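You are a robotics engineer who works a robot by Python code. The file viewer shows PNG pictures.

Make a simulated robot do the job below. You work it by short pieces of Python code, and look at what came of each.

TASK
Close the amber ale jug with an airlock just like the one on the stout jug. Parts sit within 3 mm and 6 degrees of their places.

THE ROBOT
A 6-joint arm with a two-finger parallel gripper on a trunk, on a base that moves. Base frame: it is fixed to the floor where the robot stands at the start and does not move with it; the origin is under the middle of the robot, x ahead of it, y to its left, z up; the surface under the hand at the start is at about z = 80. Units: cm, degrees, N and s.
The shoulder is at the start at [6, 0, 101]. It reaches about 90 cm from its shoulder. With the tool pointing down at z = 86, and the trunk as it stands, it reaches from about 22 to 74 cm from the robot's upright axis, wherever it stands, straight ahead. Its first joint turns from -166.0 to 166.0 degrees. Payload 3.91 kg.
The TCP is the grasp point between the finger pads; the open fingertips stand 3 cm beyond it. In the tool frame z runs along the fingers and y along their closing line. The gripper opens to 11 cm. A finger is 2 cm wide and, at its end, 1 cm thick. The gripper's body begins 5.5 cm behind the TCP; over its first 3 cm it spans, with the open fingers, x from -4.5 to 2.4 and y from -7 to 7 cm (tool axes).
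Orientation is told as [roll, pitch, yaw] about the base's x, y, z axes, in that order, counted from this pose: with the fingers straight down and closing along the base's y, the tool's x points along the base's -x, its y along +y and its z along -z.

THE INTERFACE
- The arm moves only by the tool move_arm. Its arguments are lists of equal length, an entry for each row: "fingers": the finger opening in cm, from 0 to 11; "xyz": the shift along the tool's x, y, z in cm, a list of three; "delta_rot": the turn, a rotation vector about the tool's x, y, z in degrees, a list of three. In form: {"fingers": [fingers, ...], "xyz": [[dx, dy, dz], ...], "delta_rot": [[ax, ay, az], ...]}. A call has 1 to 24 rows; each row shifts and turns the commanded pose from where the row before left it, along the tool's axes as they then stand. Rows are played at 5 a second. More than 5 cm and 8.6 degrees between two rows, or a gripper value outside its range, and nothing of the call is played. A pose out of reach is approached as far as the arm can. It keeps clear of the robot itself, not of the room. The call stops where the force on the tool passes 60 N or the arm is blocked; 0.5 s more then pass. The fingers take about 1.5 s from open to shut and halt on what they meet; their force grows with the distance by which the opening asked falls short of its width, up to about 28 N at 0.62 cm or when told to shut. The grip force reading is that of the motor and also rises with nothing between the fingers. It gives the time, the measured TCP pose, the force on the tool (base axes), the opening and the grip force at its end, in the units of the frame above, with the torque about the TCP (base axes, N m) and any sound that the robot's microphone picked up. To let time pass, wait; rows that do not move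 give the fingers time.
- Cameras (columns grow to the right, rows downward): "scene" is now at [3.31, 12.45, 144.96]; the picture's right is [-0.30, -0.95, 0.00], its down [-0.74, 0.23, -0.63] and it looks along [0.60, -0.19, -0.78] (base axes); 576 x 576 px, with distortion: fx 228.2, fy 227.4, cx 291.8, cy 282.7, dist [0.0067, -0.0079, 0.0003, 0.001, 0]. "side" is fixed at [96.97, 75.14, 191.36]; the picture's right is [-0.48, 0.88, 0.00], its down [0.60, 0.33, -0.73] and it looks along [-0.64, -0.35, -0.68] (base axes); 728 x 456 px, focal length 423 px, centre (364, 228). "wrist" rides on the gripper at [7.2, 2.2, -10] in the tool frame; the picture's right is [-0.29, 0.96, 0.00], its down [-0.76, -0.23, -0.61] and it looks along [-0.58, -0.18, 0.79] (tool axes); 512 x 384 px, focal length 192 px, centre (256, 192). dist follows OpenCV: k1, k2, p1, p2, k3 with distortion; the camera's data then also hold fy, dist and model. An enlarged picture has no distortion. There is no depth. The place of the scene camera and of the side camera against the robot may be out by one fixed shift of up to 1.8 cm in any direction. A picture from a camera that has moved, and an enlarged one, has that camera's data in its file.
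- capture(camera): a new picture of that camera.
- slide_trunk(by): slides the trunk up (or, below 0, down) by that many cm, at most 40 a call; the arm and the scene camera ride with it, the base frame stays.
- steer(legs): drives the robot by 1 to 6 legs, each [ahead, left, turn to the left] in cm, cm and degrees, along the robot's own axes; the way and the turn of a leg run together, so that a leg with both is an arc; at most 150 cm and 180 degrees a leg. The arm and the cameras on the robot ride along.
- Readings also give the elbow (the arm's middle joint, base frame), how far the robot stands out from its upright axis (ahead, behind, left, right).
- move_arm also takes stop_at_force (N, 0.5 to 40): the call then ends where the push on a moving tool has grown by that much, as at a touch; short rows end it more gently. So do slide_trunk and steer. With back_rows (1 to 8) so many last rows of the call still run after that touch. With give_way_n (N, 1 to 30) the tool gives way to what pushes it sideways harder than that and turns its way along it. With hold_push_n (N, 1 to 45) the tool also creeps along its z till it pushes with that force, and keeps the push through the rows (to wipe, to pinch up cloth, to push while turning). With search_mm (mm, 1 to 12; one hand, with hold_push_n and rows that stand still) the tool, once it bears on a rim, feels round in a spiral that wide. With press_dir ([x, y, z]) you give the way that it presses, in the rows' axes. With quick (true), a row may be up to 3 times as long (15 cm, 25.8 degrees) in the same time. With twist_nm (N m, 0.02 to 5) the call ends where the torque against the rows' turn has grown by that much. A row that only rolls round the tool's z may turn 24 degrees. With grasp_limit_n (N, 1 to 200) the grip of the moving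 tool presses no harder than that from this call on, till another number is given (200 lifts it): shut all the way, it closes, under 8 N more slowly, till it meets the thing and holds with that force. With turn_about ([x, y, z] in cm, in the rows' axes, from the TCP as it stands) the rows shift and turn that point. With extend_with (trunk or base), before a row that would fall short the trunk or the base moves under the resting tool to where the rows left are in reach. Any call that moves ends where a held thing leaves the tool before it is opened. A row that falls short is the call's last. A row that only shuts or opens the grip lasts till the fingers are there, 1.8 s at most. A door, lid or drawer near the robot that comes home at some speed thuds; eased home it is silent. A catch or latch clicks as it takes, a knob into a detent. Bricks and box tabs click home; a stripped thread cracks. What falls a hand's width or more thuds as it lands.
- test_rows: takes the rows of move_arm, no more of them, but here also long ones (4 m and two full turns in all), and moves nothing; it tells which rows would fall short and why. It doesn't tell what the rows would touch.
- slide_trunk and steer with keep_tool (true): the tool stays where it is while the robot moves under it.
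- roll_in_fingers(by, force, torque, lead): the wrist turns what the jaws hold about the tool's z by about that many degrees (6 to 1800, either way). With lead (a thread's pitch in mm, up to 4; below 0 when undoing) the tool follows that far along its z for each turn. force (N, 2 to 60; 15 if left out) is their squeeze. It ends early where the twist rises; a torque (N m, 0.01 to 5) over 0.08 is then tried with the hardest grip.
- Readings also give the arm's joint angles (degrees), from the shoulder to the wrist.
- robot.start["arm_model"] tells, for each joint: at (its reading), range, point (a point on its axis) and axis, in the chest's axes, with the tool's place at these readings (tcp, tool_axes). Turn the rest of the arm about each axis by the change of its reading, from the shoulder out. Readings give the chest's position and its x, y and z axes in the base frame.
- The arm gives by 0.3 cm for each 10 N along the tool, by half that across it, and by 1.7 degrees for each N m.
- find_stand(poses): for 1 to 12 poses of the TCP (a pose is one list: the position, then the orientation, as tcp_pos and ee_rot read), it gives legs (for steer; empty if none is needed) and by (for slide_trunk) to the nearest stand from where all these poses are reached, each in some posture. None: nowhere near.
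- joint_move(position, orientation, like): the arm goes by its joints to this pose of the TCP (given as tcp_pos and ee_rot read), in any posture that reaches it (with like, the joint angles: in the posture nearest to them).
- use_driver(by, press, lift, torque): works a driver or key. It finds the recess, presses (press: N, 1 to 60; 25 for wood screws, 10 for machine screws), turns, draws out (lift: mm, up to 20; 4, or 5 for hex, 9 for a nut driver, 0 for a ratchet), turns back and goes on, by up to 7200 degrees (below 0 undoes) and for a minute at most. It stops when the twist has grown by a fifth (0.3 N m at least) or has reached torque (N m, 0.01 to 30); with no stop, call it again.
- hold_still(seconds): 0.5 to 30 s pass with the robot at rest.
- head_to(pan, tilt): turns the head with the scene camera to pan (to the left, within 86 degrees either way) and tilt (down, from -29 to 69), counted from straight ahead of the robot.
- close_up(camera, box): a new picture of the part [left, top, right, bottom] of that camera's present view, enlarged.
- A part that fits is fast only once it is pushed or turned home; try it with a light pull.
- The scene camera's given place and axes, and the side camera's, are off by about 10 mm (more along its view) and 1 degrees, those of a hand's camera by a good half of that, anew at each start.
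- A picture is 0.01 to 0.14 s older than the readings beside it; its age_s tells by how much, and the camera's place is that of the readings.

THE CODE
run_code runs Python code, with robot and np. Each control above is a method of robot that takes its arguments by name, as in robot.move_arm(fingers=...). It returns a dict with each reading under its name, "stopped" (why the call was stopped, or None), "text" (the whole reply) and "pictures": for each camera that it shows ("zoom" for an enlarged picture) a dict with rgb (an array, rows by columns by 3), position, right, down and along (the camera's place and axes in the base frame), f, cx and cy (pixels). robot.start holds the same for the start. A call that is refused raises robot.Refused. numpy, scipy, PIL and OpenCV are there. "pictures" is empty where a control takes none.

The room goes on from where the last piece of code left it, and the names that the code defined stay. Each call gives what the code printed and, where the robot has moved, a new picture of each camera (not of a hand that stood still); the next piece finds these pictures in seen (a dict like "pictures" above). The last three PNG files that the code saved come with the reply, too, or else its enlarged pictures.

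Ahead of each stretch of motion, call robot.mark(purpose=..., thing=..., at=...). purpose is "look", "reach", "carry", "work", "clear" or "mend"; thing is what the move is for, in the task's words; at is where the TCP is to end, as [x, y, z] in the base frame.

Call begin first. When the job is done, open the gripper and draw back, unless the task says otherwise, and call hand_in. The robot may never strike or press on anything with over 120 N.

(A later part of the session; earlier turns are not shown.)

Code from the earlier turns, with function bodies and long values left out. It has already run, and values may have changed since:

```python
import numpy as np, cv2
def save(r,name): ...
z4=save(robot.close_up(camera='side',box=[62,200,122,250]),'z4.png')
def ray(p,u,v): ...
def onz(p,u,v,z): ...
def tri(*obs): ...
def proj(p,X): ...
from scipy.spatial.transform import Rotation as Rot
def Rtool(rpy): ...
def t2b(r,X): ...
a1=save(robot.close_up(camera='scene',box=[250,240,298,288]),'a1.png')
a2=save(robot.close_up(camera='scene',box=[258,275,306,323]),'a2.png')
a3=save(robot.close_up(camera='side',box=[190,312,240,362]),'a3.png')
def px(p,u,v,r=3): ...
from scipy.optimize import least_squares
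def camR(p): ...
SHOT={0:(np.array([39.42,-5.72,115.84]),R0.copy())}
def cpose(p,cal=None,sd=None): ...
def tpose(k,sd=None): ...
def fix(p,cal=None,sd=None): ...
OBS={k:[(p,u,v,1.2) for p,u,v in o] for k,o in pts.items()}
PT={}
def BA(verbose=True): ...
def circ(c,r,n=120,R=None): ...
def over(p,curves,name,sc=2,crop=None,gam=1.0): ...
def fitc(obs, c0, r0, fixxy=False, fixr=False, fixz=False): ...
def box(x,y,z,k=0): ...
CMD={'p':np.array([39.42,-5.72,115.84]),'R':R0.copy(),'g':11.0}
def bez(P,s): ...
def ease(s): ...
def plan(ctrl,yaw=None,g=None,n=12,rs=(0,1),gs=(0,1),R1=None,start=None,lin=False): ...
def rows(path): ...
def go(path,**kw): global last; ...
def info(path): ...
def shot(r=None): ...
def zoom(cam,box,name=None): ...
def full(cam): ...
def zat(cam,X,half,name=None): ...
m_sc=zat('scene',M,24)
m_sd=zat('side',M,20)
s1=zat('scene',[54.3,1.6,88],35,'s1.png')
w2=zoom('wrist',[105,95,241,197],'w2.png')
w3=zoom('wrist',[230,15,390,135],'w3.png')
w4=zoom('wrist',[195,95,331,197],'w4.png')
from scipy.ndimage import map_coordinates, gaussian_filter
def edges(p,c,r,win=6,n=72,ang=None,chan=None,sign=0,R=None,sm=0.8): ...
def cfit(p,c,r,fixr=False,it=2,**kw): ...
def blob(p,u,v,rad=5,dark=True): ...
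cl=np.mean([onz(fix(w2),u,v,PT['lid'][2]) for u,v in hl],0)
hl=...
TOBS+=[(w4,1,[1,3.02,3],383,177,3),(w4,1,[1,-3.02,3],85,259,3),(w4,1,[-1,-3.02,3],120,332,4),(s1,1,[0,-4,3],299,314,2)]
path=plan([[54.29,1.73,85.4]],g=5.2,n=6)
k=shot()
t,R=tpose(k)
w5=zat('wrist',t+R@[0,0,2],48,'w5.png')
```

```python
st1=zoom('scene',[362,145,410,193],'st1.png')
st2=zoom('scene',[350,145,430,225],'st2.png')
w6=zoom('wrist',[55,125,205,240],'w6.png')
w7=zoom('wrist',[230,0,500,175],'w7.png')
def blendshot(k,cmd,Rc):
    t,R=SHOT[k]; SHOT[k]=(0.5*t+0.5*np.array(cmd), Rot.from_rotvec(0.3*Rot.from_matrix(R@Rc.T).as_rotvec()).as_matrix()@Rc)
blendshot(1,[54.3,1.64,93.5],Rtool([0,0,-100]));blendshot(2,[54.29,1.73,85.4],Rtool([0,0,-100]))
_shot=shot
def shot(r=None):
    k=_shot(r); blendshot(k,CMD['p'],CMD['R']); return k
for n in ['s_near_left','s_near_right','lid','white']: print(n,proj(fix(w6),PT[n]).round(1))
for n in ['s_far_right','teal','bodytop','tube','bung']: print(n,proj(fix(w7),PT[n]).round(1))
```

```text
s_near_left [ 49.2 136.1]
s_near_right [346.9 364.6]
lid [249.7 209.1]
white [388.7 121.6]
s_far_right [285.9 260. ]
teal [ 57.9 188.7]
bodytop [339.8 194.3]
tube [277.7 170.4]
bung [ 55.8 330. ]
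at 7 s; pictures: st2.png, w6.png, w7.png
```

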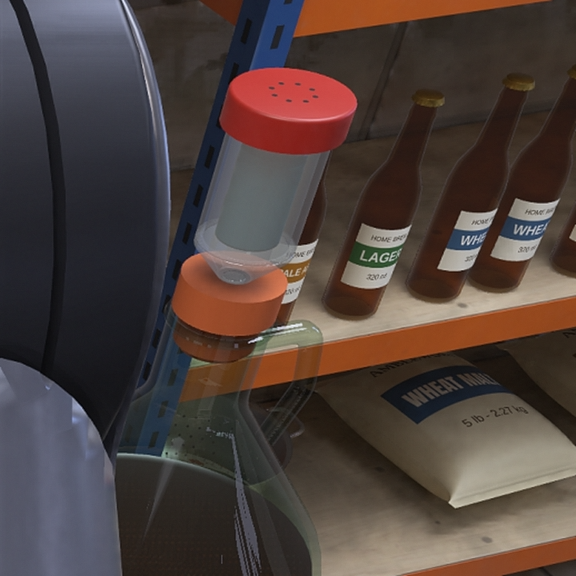

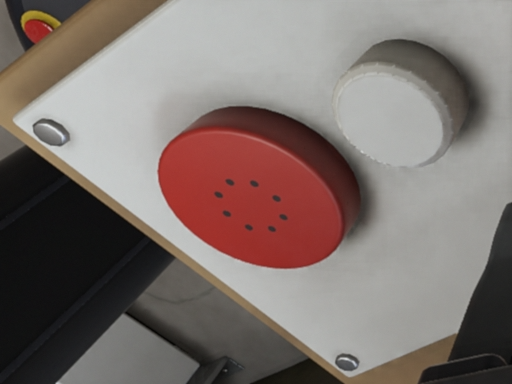

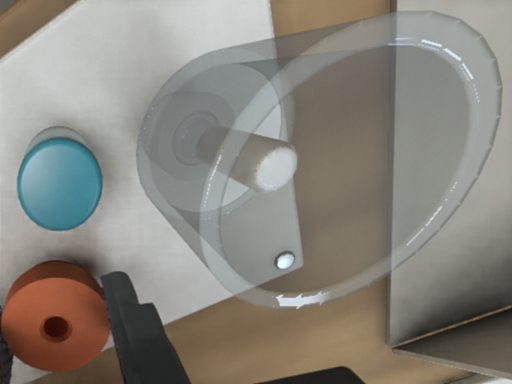

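```python
hl=np.array([blob(w6,u,v,6) for u,v in [(230,182),(254,184),(276,198),(283,217),(272,229),(249,227),(227,214),(218,195)]])
cl=np.mean([onz(fix(w6),u,v,PT['lid'][2]) for u,v in hl],0)
OBS['lid'].append((w6,*proj(fix(w6),cl),0.8))
OBS['s_near_left'].append((w6,50,131,1.5));OBS['s_near_right'].append((w6,347,361,1.2));OBS['s_far_right'].append((w7,285,260,1.2))
OBS['tube'].append((w7,276,169,1.5))
c,r_,e,E=cfit(w7,PT['teal'],1.23,win=6); print('teal',c.round(3),round(r_,3),e); OBS['teal'].append((w7,*proj(fix(w7),c),1.5))
c,r_,e,E=cfit(w7,PT['bodytop'],1.94,win=6); print('body',c.round(3),round(r_,3),e); OBS['bodytop'].append((w7,*proj(fix(w7),c),2))
TOBS+=[(w5,2,[1,2.02,3],353,90,4),(w5,2,[1,-2.02,3],140,150,4)]
hs=np.array([blob(z4,u,v,6) for u,v in [(307,109),(327,110),(333,120),(322,134),(300,143),(279,142),(273,131),(285,118)]])
h2=np.array([blob(st2,u,v,3) for u,v in [(281,84),(297,84),(312,89),(317,95),(308,100),(291,100),(276,95),(272,89)]])
OBS['stoutlid']=[(z4,*hs.mean(0),1),(st2,*h2.mean(0),1.2)]
BA()
c,r_,e,E=cfit(w5,PT['bung'],2.09,win=8); t,R=tpose(2); print('bung in tool',(R.T@(c-t)).round(3),r_,e)
SL=PT['stoutlid']
def stack(p,c,L,name,**k): return over(p,[circ(np.array(c)-[0,0,d],r) for d,r in L],name,**k)
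L=[(0,2.3),(1.2,2.3),(5.3,1.94),(6.5,2.09),(7.9,2.09),(9.5,1.6),(4.9,1.22)]
stack(st1,SL,L,'o1.png');stack(z4,SL,L,'o2.png');
```

```text
teal [56.606  6.252 84.17 ] 1.219 0.004411914869338451
body [60.535  5.486 89.767] 1.895 0.009484963690067794
cost 14.848917560659036
scene [ 0.23  0.29 -1.66  0.01  0.5   1.26] [0.2  0.2  0.2  0.15 0.17 0.22]
side [-0.28  0.06  0.32  0.25 -0.26 -0.22] [0.61 0.47 0.47 0.22 0.21 0.24]
wrist [-0.14 -0.26 -0.08  0.23  0.22 -0.19] [0.05 0.05 0.06 0.13 0.15 0.19]
shot 0 [ 0.    0.03 -0.02  0.03  0.   -0.01]
shot 1 [-0.01 -0.01  0.01  0.02  0.02 -0.01]
shot 2 [ 0.01 -0.01  0.01 -0.01  0.01  0.03]
s_near_left [38.86  8.36 80.62] [0.07 0.07 0.09]
s_near_right [39.23 -2.02 80.6 ] [0.07 0.07 0.1 ]
s_far_right [63.58 -1.21 80.6 ] [0.06 0.08 0.14]
s_far_left [63.22  9.23 80.67] [0.09 0.08 0.14]
lid [42.88  4.6  81.76] [0.06 0.06 0.08]
white [48.13  5.01 82.02] [0.06 0.06 0.11]
bung [54.28  1.7  83.54] [0.04 0.05 0.09]
teal [56.58  6.22 84.06] [0.05 0.06 0.12]
bodytop [60.61  5.42 89.67] [0.06 0.06 0.09]
tube [60.61  5.42 87.87] [0.06 0.06 0.11]
keg_screw [ 96.22 -34.51  80.39] [0.22 0.27 0.29]
redpost [ 79.28 -24.53  84.43] [0.16 0.19 0.21]
bluepost [ 72.67 -24.61  84.51] [0.15 0.16 0.2 ]
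poppet [ 79.06 -17.01  84.35] [0.14 0.16 0.2 ]
mouth [ 50.29 -12.4  108.11] [0.11 0.13 0.14]
cardtop [ 67.56   5.87 106.19] [0.18 0.15 0.17]
cardbase [67.54 10.16 80.24] [0.17 0.16 0.25]
stoutlid [ 57.9  -30.18 116.77] [0.12 0.15 0.12]
bung in tool [-0.091 -0.022  1.854] 2.0899726131139267 0.00495606634815271
at 7 s; pictures: o1.png, o2.png
```

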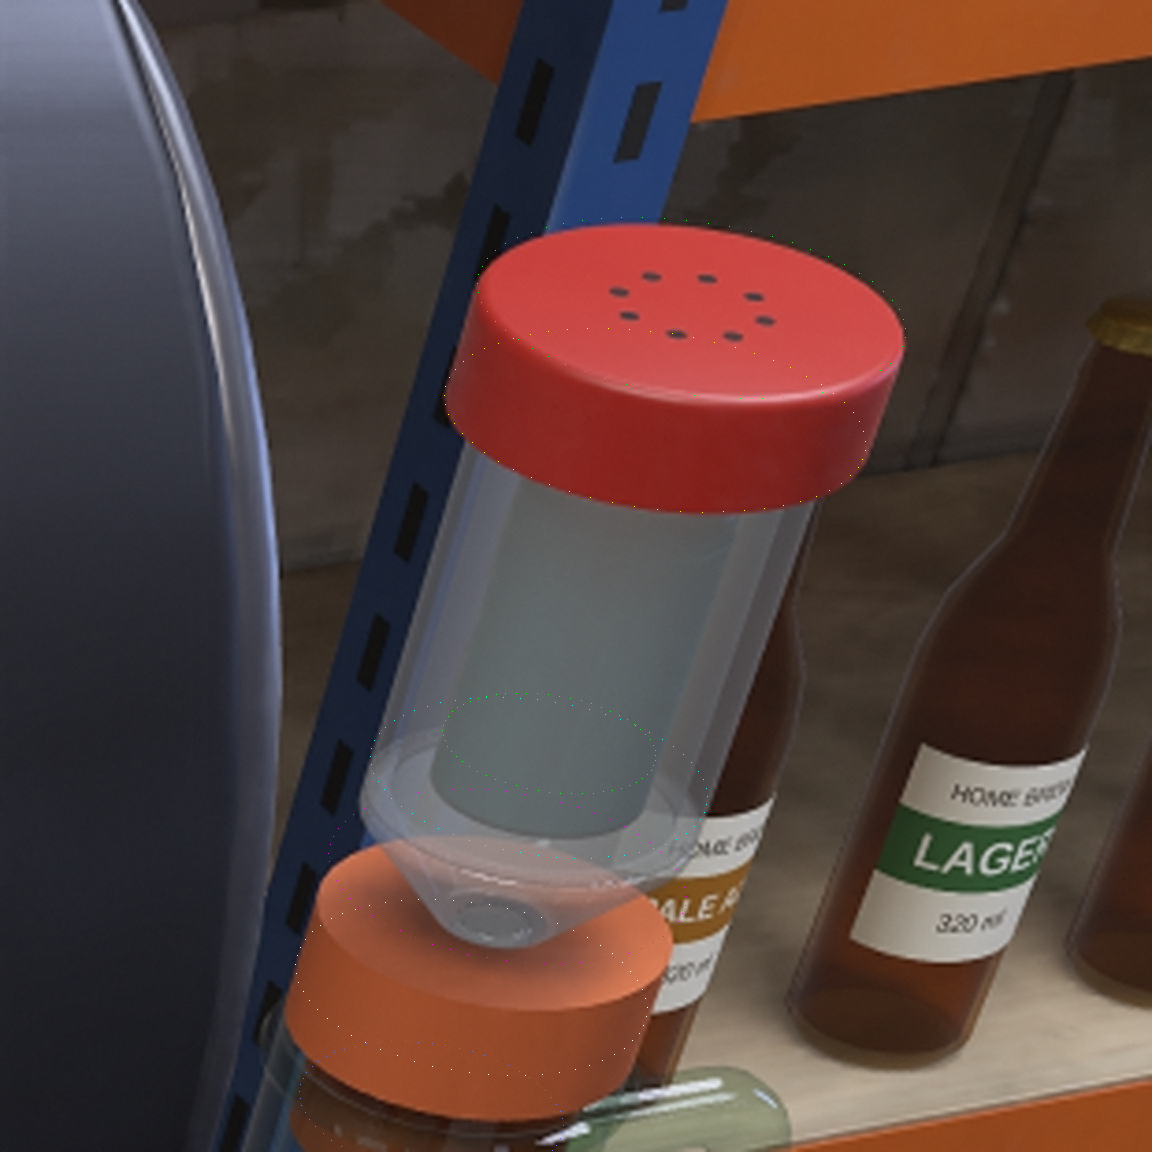

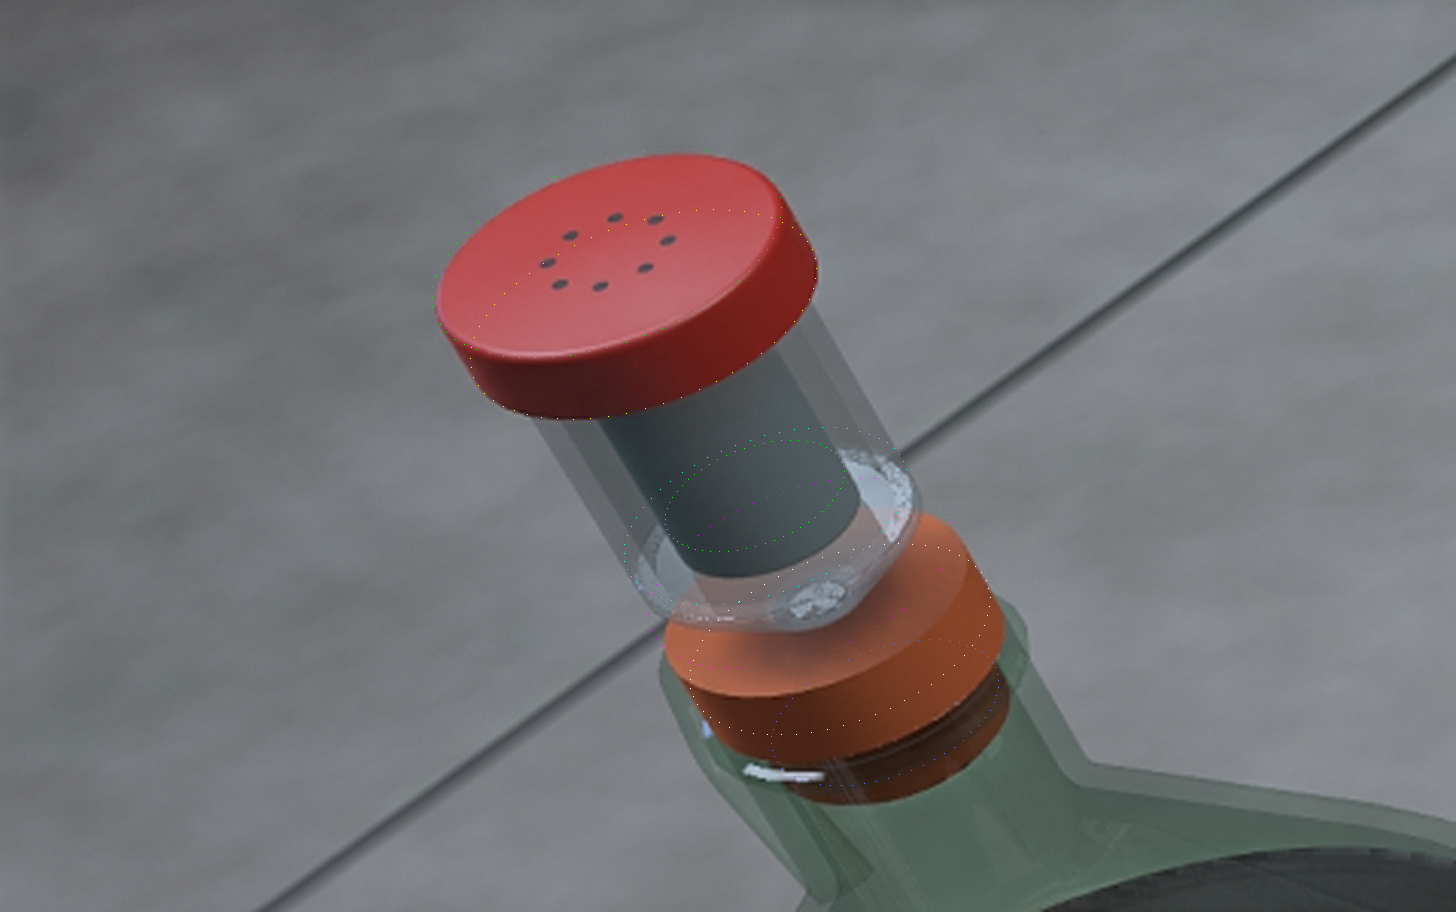

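```python
for p in (st1,z4):
    print(p['cam'])
    for nm,d,rr,ang in (('lidbot',1.2,2.3,None),('bungtop',7.1,2.09,None),('headbot',8.5,2.09,None),('floatbot',5.5,1.22,None)):
        q=fix(p); a0=np.degrees(np.arctan2(*(q['position']-SL)[[1,0]])); ang=a0+np.linspace(-70,70,30)
        E=edges(p,SL-[0,0,d],rr,win=8,ang=ang)
        print('  ',nm,fitc([(p,E)],SL-[0,0,d],rr,fixxy=True,fixr=True))
M=PT['mouth'].copy()
L=[(0,2.25),(0,1.7),(-0.15,2.0)]
i1=stack(m_sc,M,L,'o1.png',gam=0.9);i2=stack(m_sd,M,L,'o2.png',gam=0.8)
```

```text
scene
   lidbot (array([ 57.899, -30.185, 115.545]), 2.3, 0.013)
   bungtop (array([ 57.899, -30.185, 109.69 ]), 2.09, 0.052)
   headbot (array([ 57.899, -30.185, 108.268]), 2.09, 0.098)
   floatbot (array([ 57.899, -30.185, 111.324]), 1.22, 0.018)
side
   lidbot (array([ 57.899, -30.185, 115.542]), 2.3, 0.008)
   bungtop (array([ 57.899, -30.185, 109.676]), 2.09, 0.049)
   headbot (array([ 57.899, -30.185, 108.232]), 2.09, 0.086)
   floatbot (array([ 57.899, -30.185, 111.311]), 1.22, 0.007)
at 7 s; pictures: o1.png, o2.png
```

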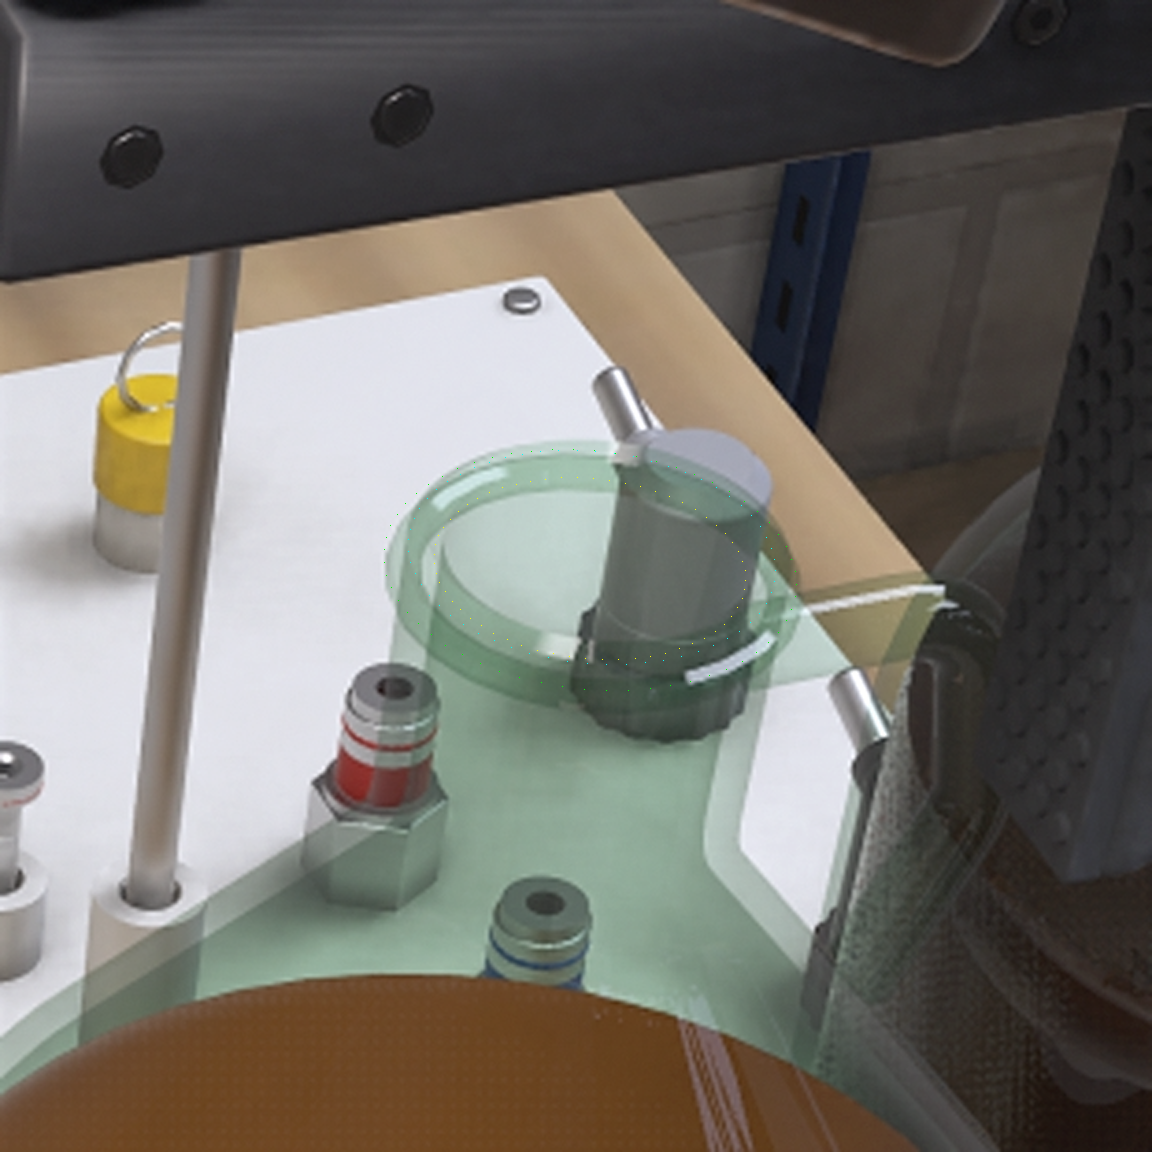

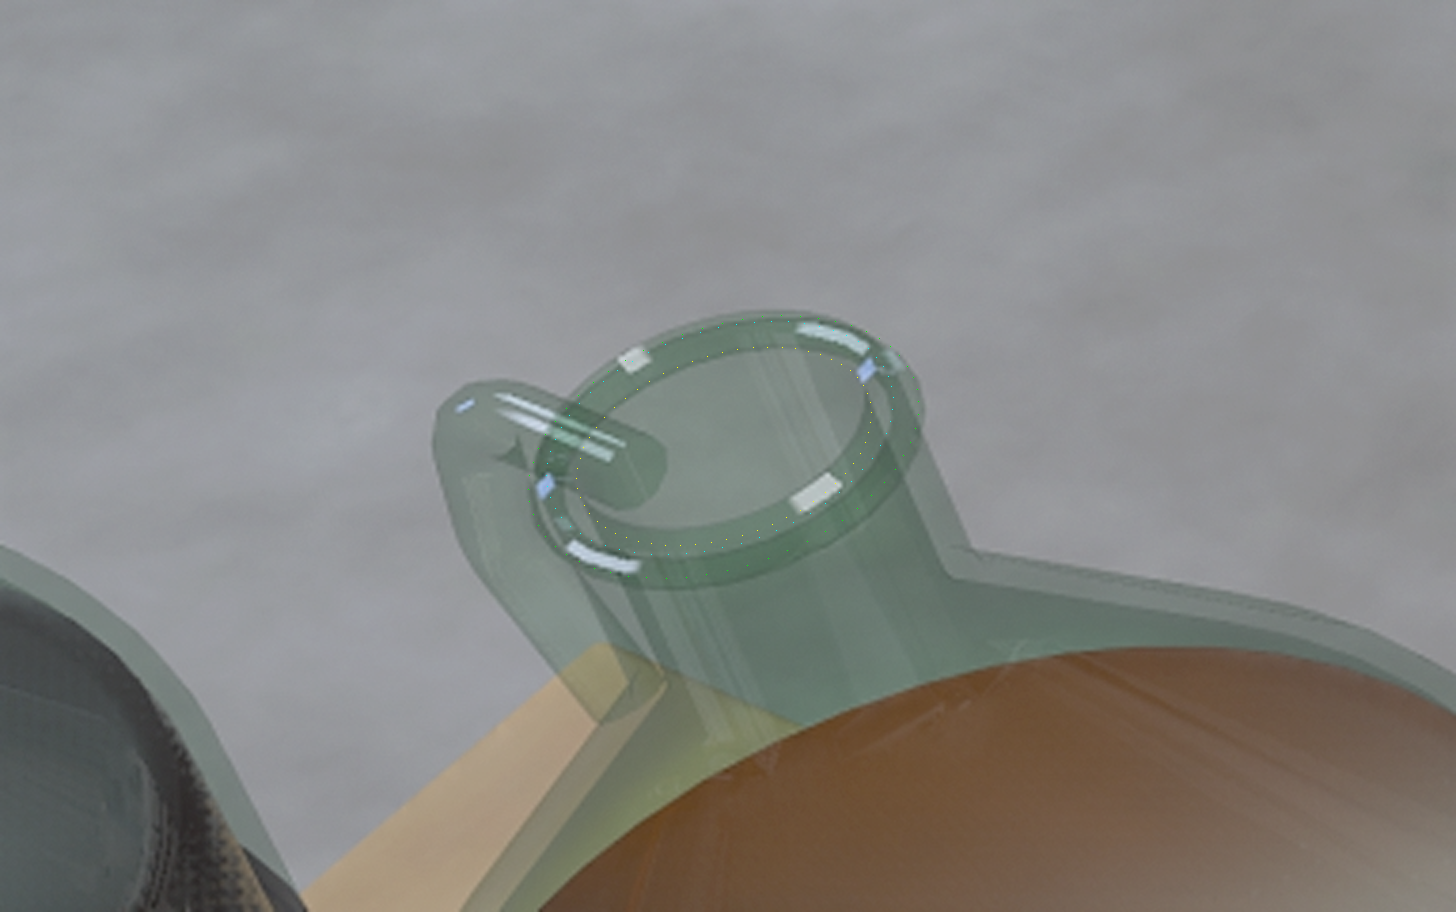

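```python
def jugr(z): return np.interp(z,[80,96.5,99,104.3,108.4,108.41],[7.95,7.95,7.2,2.1,2.35,-20])
def clear(path,low=3.0,rl=1.0):
    # least sideways gap between the hand (and what it holds, down to tool z=low) and the amber jug
    Pn=[[a,b,c] for a in(-2.4,2.4) for b in(-5.5,0,5.5) for c in(-5.5,-10)]+[[-4.5,b,c] for b in(-1.7,1.7) for c in(-6,-10)]
    Pn+=[[rl*np.cos(a),rl*np.sin(a),c] for a in np.linspace(0,6.28,12) for c in (low,low-1.5)]
    out=[]
    for w in path:
        X=w['p']+np.array(Pn+[[a,s*(w['g']/2+1.5),3] for a in(-1,1) for s in(-1,1)])@w['R'].T
        out.append((np.linalg.norm(X[:,:2]-M[:2],axis=1)-jugr(X[:,2]-1.0)).min())
    return np.round(out,1)
path=plan([[54.3,1.9,106],[54.3,2.5,120],[50.33,-8,120.5],[50.33,-12.32,116]],n=16)
info(path); print(clear(path,4.9,2.1)); print(np.array([w['p'] for w in path]).round(1))
if clear(path,4.9,2.1).min()>1.5:
    robot.mark(purpose='carry',thing='bung to the amber ale jug',at=[50.3,-12.3,111.6])
    r=go(path); k=shot(); t,R=tpose(k)
    w8=zat('wrist',t+R@[0,0,5],42,'w8.png')
    s8=zat('scene',t+R@[0,0,5],26,'s8.png')
    d8=zat('side',t+R@[0,0,5],24,'d8.png')
```

```text
n 16 max step 3.73 max rot 0.0
[ 2.2  2.2  2.2  2.7  4.7  4.6  4.6  6.5  8.8  7.4 25.3 23.  21.7 20.2
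 21.2 22. ]
[[ 54.3   1.7  86.5]
 [ 54.3   1.8  88.1]
 [ 54.3   1.8  90.3]
 [ 54.3   1.8  93. ]
 [ 54.3   1.8  96.1]
 [ 54.2   1.7  99.5]
 [ 54.1   1.5 103.1]
 [ 53.9   1.  106.8]
 [ 53.6   0.3 110.4]
 [ 53.1  -1.  113.8]
 [ 52.5  -3.  116.4]
 [ 51.7  -5.5 117.9]
 [ 51.   -8.  118.1]
 [ 50.6 -10.1 117.6]
 [ 50.4 -11.5 116.7]
 [ 50.3 -12.3 116. ]]
clock: 10.1
tcp_pos: [50.19, -12.28, 116.04]
ee_rot: [-0.1, -0.1, -99.9]
ft_force: [0.3, -0.3, -0.4]
moment: [0.0, 0.01, 0.02]
grip_width: 4.0
gripper_force: 27.3
joint angles: [15.7, 24.1, 0.0, 58.9, 0.0, 97.1, 84.1]
elbow: [17.47, -3.21, 135.52]
joints allow a turn about the tool's z of: [80.0, -250.0]
trunk travel left (down, up): [-45.0, 14.0]
robot x, y, heading: [-0.02, -0.11, 0.0]
stands out: [56.2, 29.6, 29.6, 29.6]
chest position: [0.1, 0.03, 101.04]
chest axes: [[1.0, 0.0, -0.0007], [0.0, 1.0, -0.0001], [0.0007, 0.0001, 1.0]]
head pan, tilt: [-17.3, 50.8]
cmd [ 50.33 -12.32 116.  ] read-cmd [-0.14  0.04  0.04]
shot 3 tcp read [50.19, -12.28, 116.04] from cam [ 50.29 -12.38 116.07] cmd [ 50.33 -12.32 116.  ] [-6.000e-02  5.000e-02 -9.968e+01]
at 10 s; pictures: scene, wrist, side, w8.png, s8.png, d8.png
```

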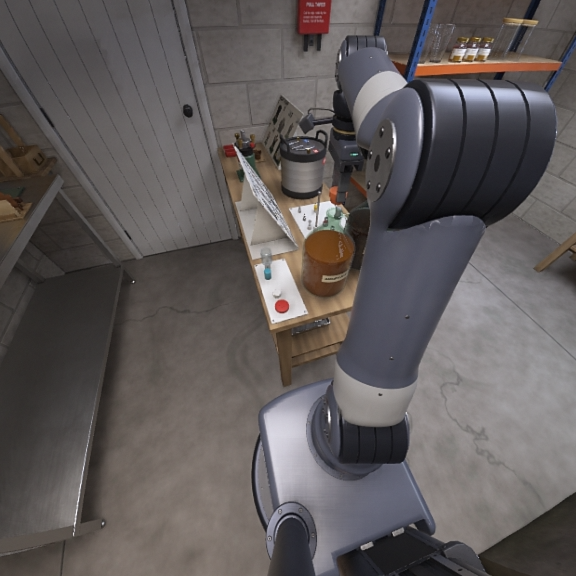

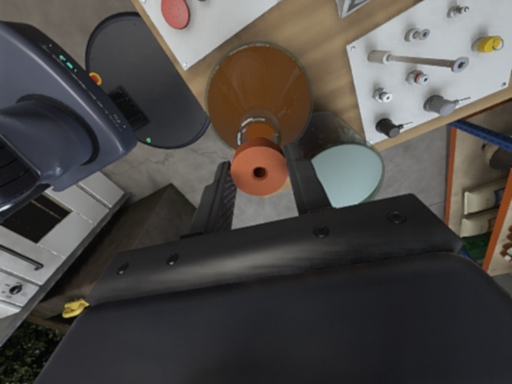

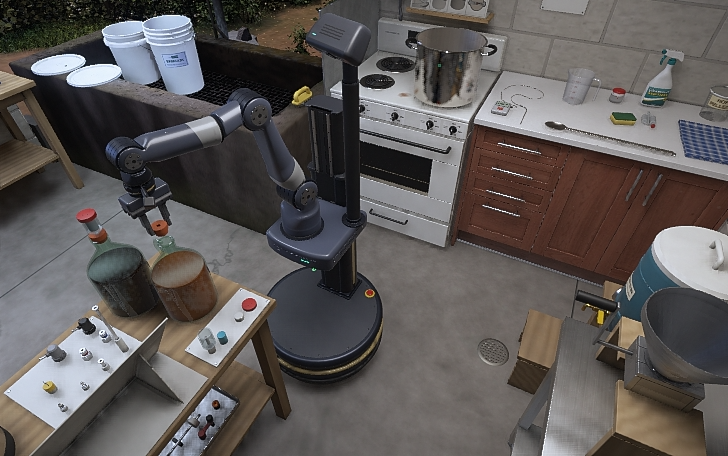

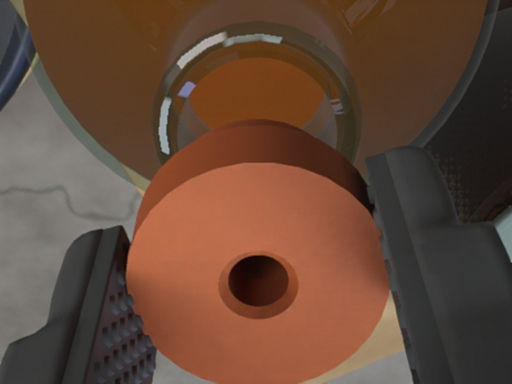

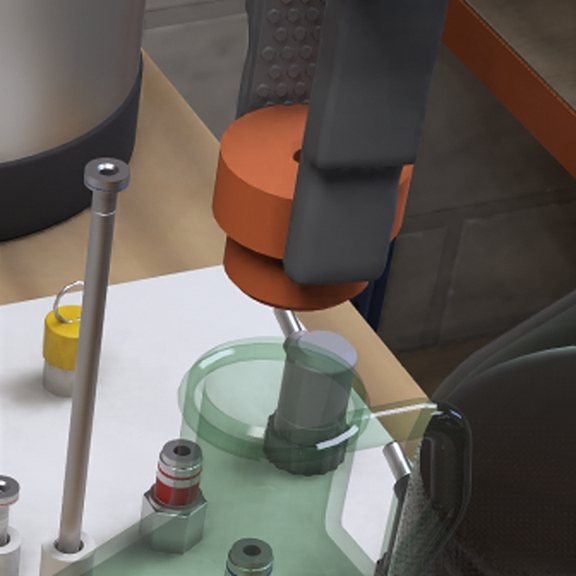

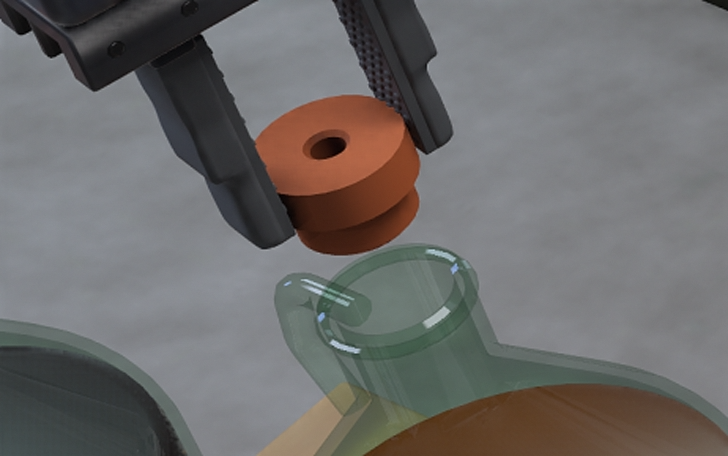

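```python
t,R=tpose(3)
Bh=t+R@[-0.09,-0.02,1.854]
print('expected bung',Bh.round(3))
ob=[]
for p,ang in ((w8,None),(d8,None),(s8,np.linspace(0,150,40))):
    c,r_,e,E=cfit(p,Bh,2.09,win=9,ang=ang,fixr=(p is s8)); print('bung',p['cam'],c.round(3),round(r_,3),round(e,4)); ob.append((fix(p),*proj(fix(p),c)))
print('tri',tri(*ob))
# lip as a torus: fit its outline
def torus_out(p,c,Rm,rm,ang,outer=True):
    q=fix(p); a=np.radians(ang); E=np.stack([np.cos(a),np.sin(a),0*a],1); Tn=np.stack([-np.sin(a),np.cos(a),0*a],1)
    C=c+Rm*E; V=C-q['position']; N=np.cross(V,Tn); N/=np.linalg.norm(N,axis=1)[:,None]
    N*=np.sign((N*E).sum(1))[:,None]*(1 if outer else -1)
    return C+rm*N
M0=np.array([50.29,-12.40,108.05])
ims=[]
for p,nm in ((w8,'o1.png'),(s8,'o2.png'),(d8,'o3.png')):
    over(p,[torus_out(p,M0,2.0,0.3,np.arange(0,360,2.)),circ(Bh,2.09),circ(Bh-[0,0,1.4],2.09),circ(Bh-[0,0,2.9],1.7)],nm,gam=0.8)
```

```text
expected bung [ 50.25  -12.409 114.173]
bung wrist [ 50.245 -12.411 114.173] 2.091 0.0043
bung side [ 50.181 -12.536 114.173] 2.082 0.0072
bung scene [ 50.405 -12.518 114.173] 2.09 0.0047
tri (array([ 50.25, -12.41, 114.26]), [0.04, 0.02, 0.03])
at 10 s; pictures: o1.png, o2.png, o3.png
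```

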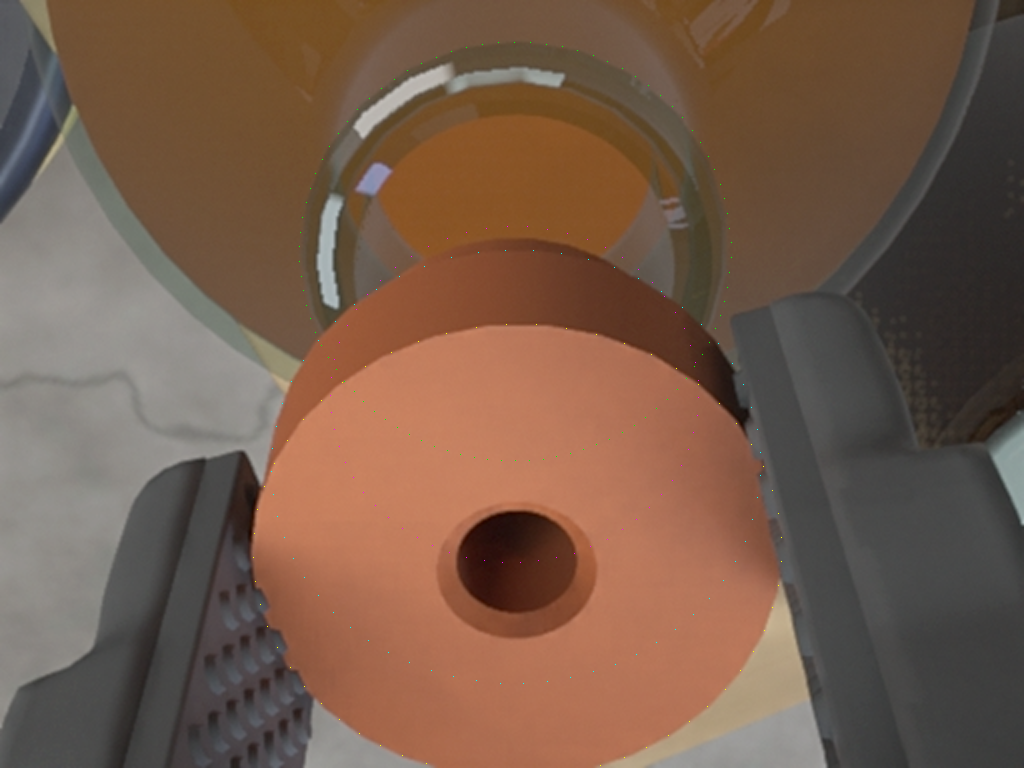

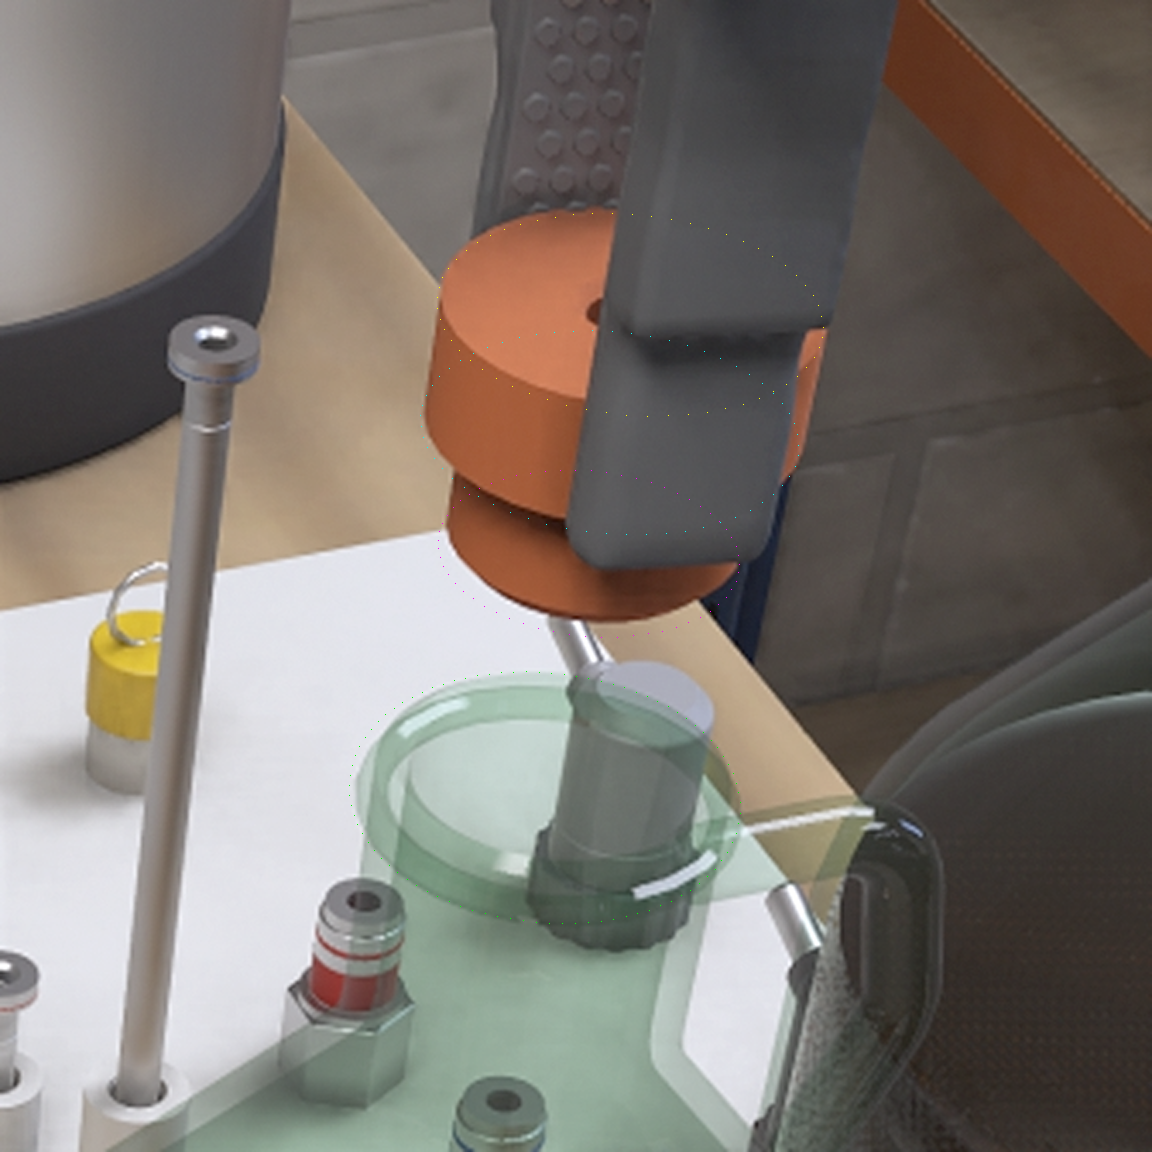

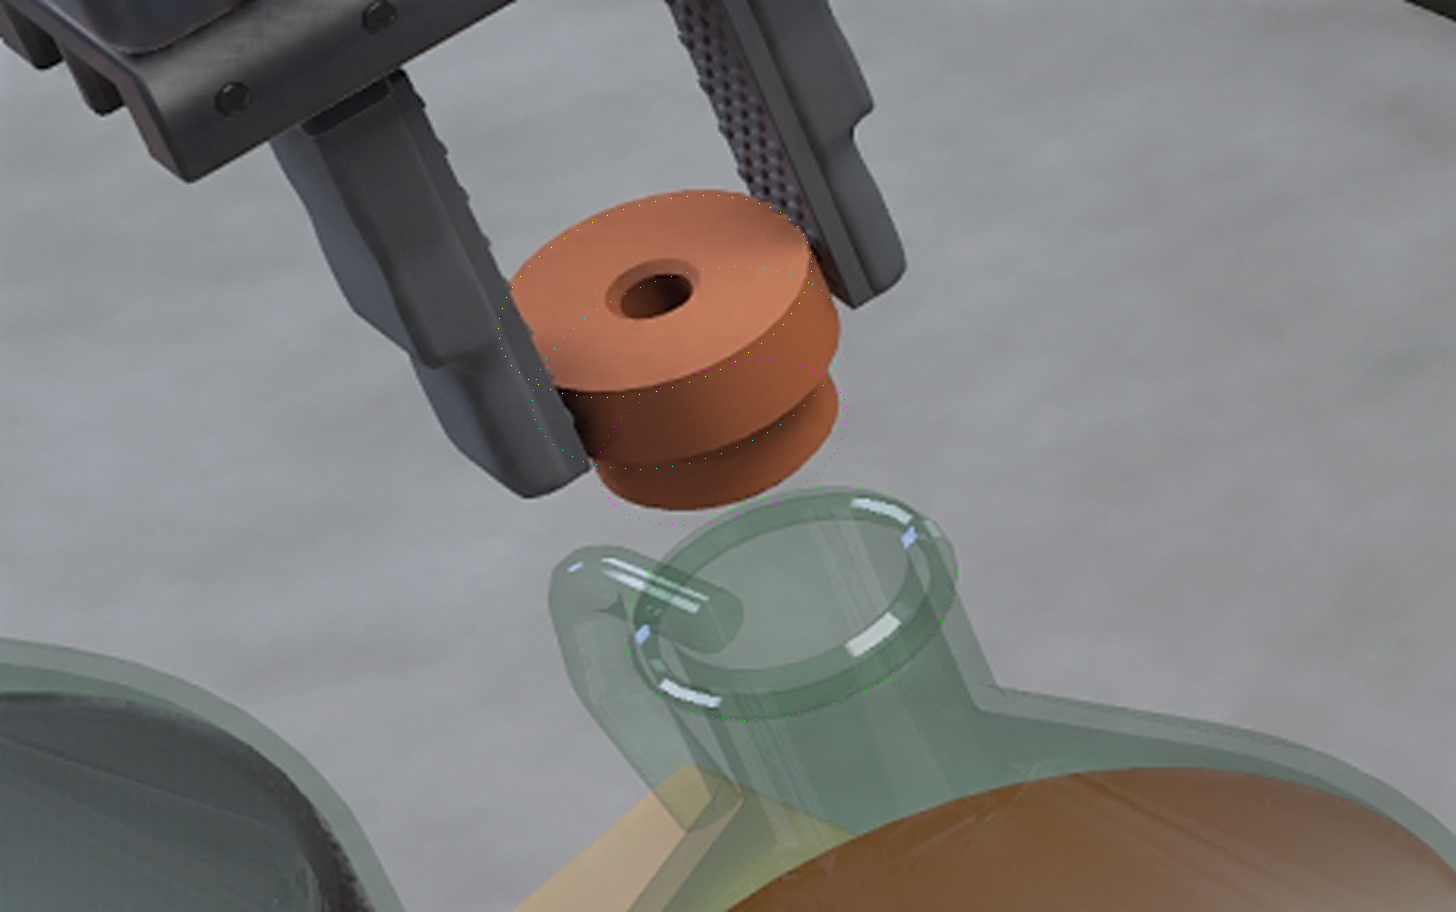

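```python
x,y=50.345,-12.315
path=[{**CMD,'p':np.array([x,y,z])} for z in (115.3,114.4,113.6,113.1,112.7,112.3,111.9,111.6,111.3,111.1,110.9)]
robot.mark(purpose='carry',thing='bung into the amber ale jug',at=[x,y,111.4])
r=go(path,stop_at_force=14); k=shot(); t,R=tpose(k)
w9=zat('wrist',t+R@[0,0,3],42,'w9.png')
s9=zat('scene',t+R@[0,0,3],24,'s9.png')
d9=zat('side',t+R@[0,0,3],22,'d9.png')
```

```text
clock: 12.9
tcp_pos: [50.31, -12.3, 111.49]
ee_rot: [0.0, -0.2, -99.9]
ft_force: [0.4, -1.4, 12.3]
moment: [0.04, 0.16, 0.02]
grip_width: 4.0
gripper_force: 27.5
joint angles: [15.6, 24.5, 0.0, 66.1, -0.1, 89.3, 84.2]
elbow: [17.87, -3.46, 135.6]
joints allow a turn about the tool's z of: [80.0, -250.0]
trunk travel left (down, up): [-45.0, 14.0]
robot x, y, heading: [-0.02, -0.11, 0.0]
stands out: [56.2, 29.6, 29.6, 29.6]
chest position: [-0.04, -0.03, 101.07]
chest axes: [[1.0, 0.0, 0.0001], [0.0, 1.0, -0.0003], [-0.0001, 0.0003, 1.0]]
head pan, tilt: [-17.3, 50.8]
heard: snap
cmd [ 50.34 -12.32 110.9 ] read-cmd [-0.03  0.01  0.59]
shot 4 tcp read [50.31, -12.3, 111.49] from cam [ 50.29 -12.49 111.54] cmd [ 50.34 -12.32 110.9 ] [ 3.000e-02 -9.000e-02 -9.979e+01]
at 13 s; pictures: scene, wrist, side, w9.png, s9.png, d9.png
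```

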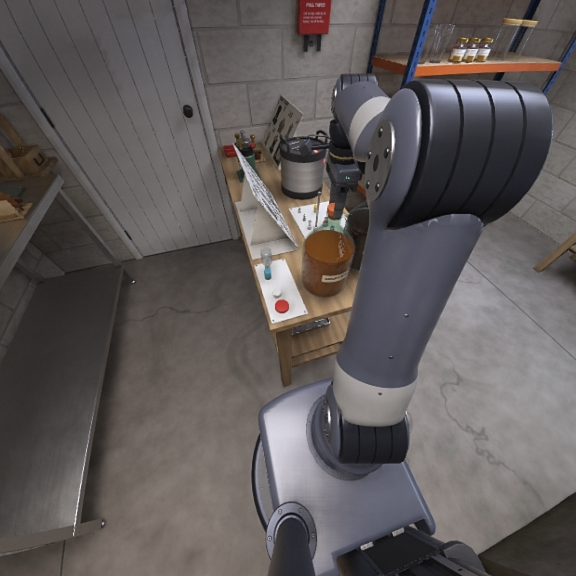

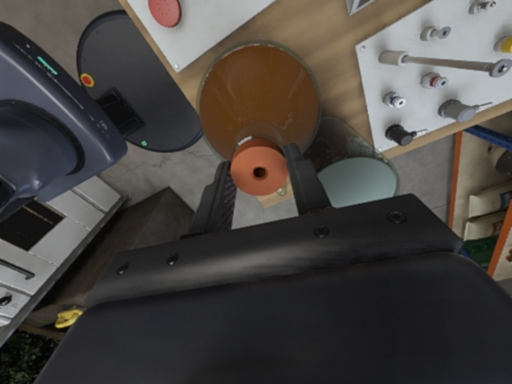

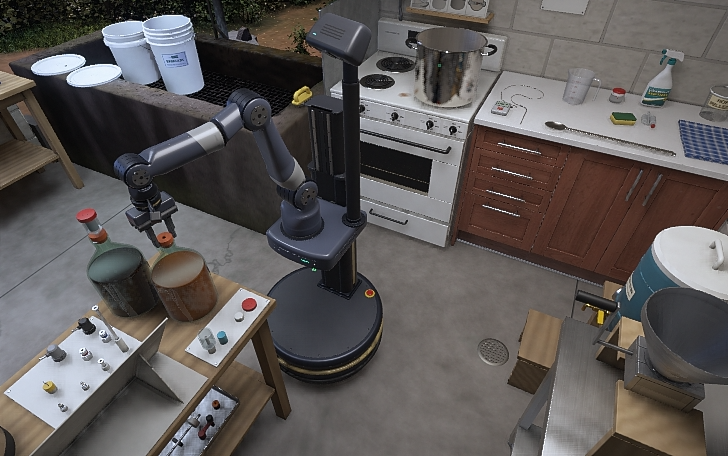

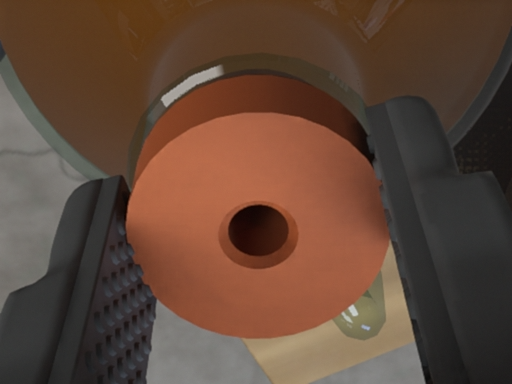

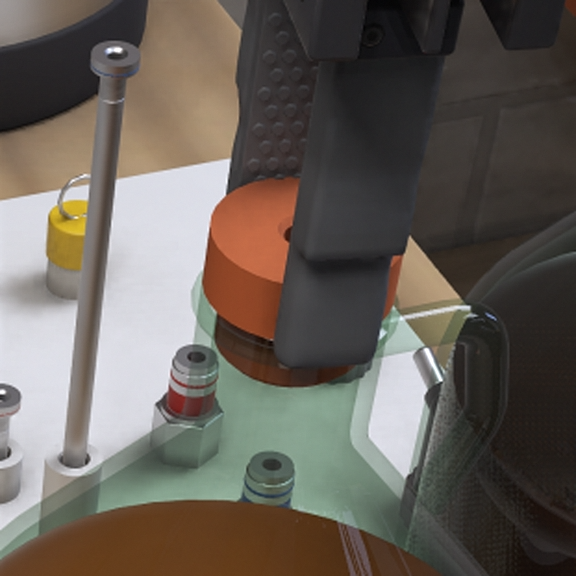

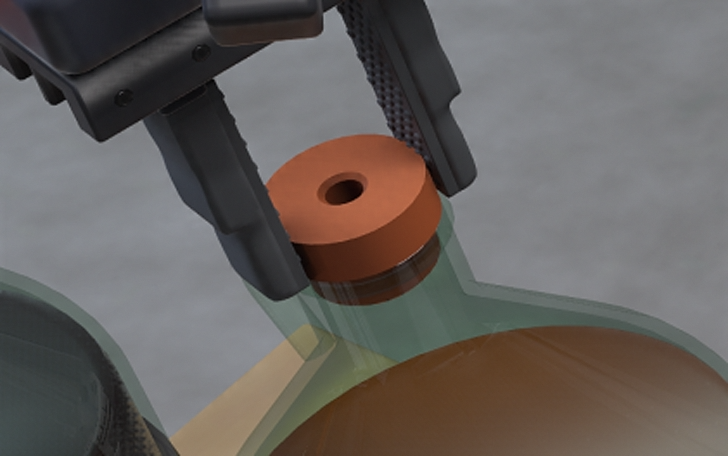

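```python
SHOT[4]=(np.array([50.32,-12.36,111.49]),SHOT[4][1])
t,R=tpose(4); Bh=t+R@[-0.09,-0.02,1.82]
ob=[]
for p,ang in ((w9,None),(d9,None),(s9,np.linspace(0,150,40))):
    c,r_,e,E=cfit(p,Bh,2.09,win=9,ang=ang,fixr=(p is s9)); print('bung',p['cam'],c.round(3),round(r_,3),round(e,4)); ob.append((fix(p),*proj(fix(p),c)))
print('tri',tri(*ob),tri(*ob[1:]))
# the body in its stand
Y=PT['bodytop']; print(Y)
e1=zat('scene',Y-[0,0,4.5],24); e2=zat('side',Y-[0,0,4.5],22)
L=[(0,1.94),(5.4,1.94),(6.8,0.6),(6.1,1.05),(9.15,1.05),(1.8,0.4)]
stack(e1,Y,L,'o1.png');stack(e2,Y,L,'o2.png');
```

```text
bung wrist [ 50.291 -12.431 109.67 ] 2.086 0.0038
bung side [ 50.209 -12.517 109.67 ] 2.082 0.0064
bung scene [ 50.397 -12.522 109.67 ] 2.09 0.0036
tri (array([ 50.28, -12.43, 109.75]), [0.04, 0.02, 0.03]) (array([ 50.26, -12.44, 109.76]), [0.02, 0.02])
[60.60753973  5.41633284 89.67029462]
at 13 s; pictures: o1.png, o2.png
```

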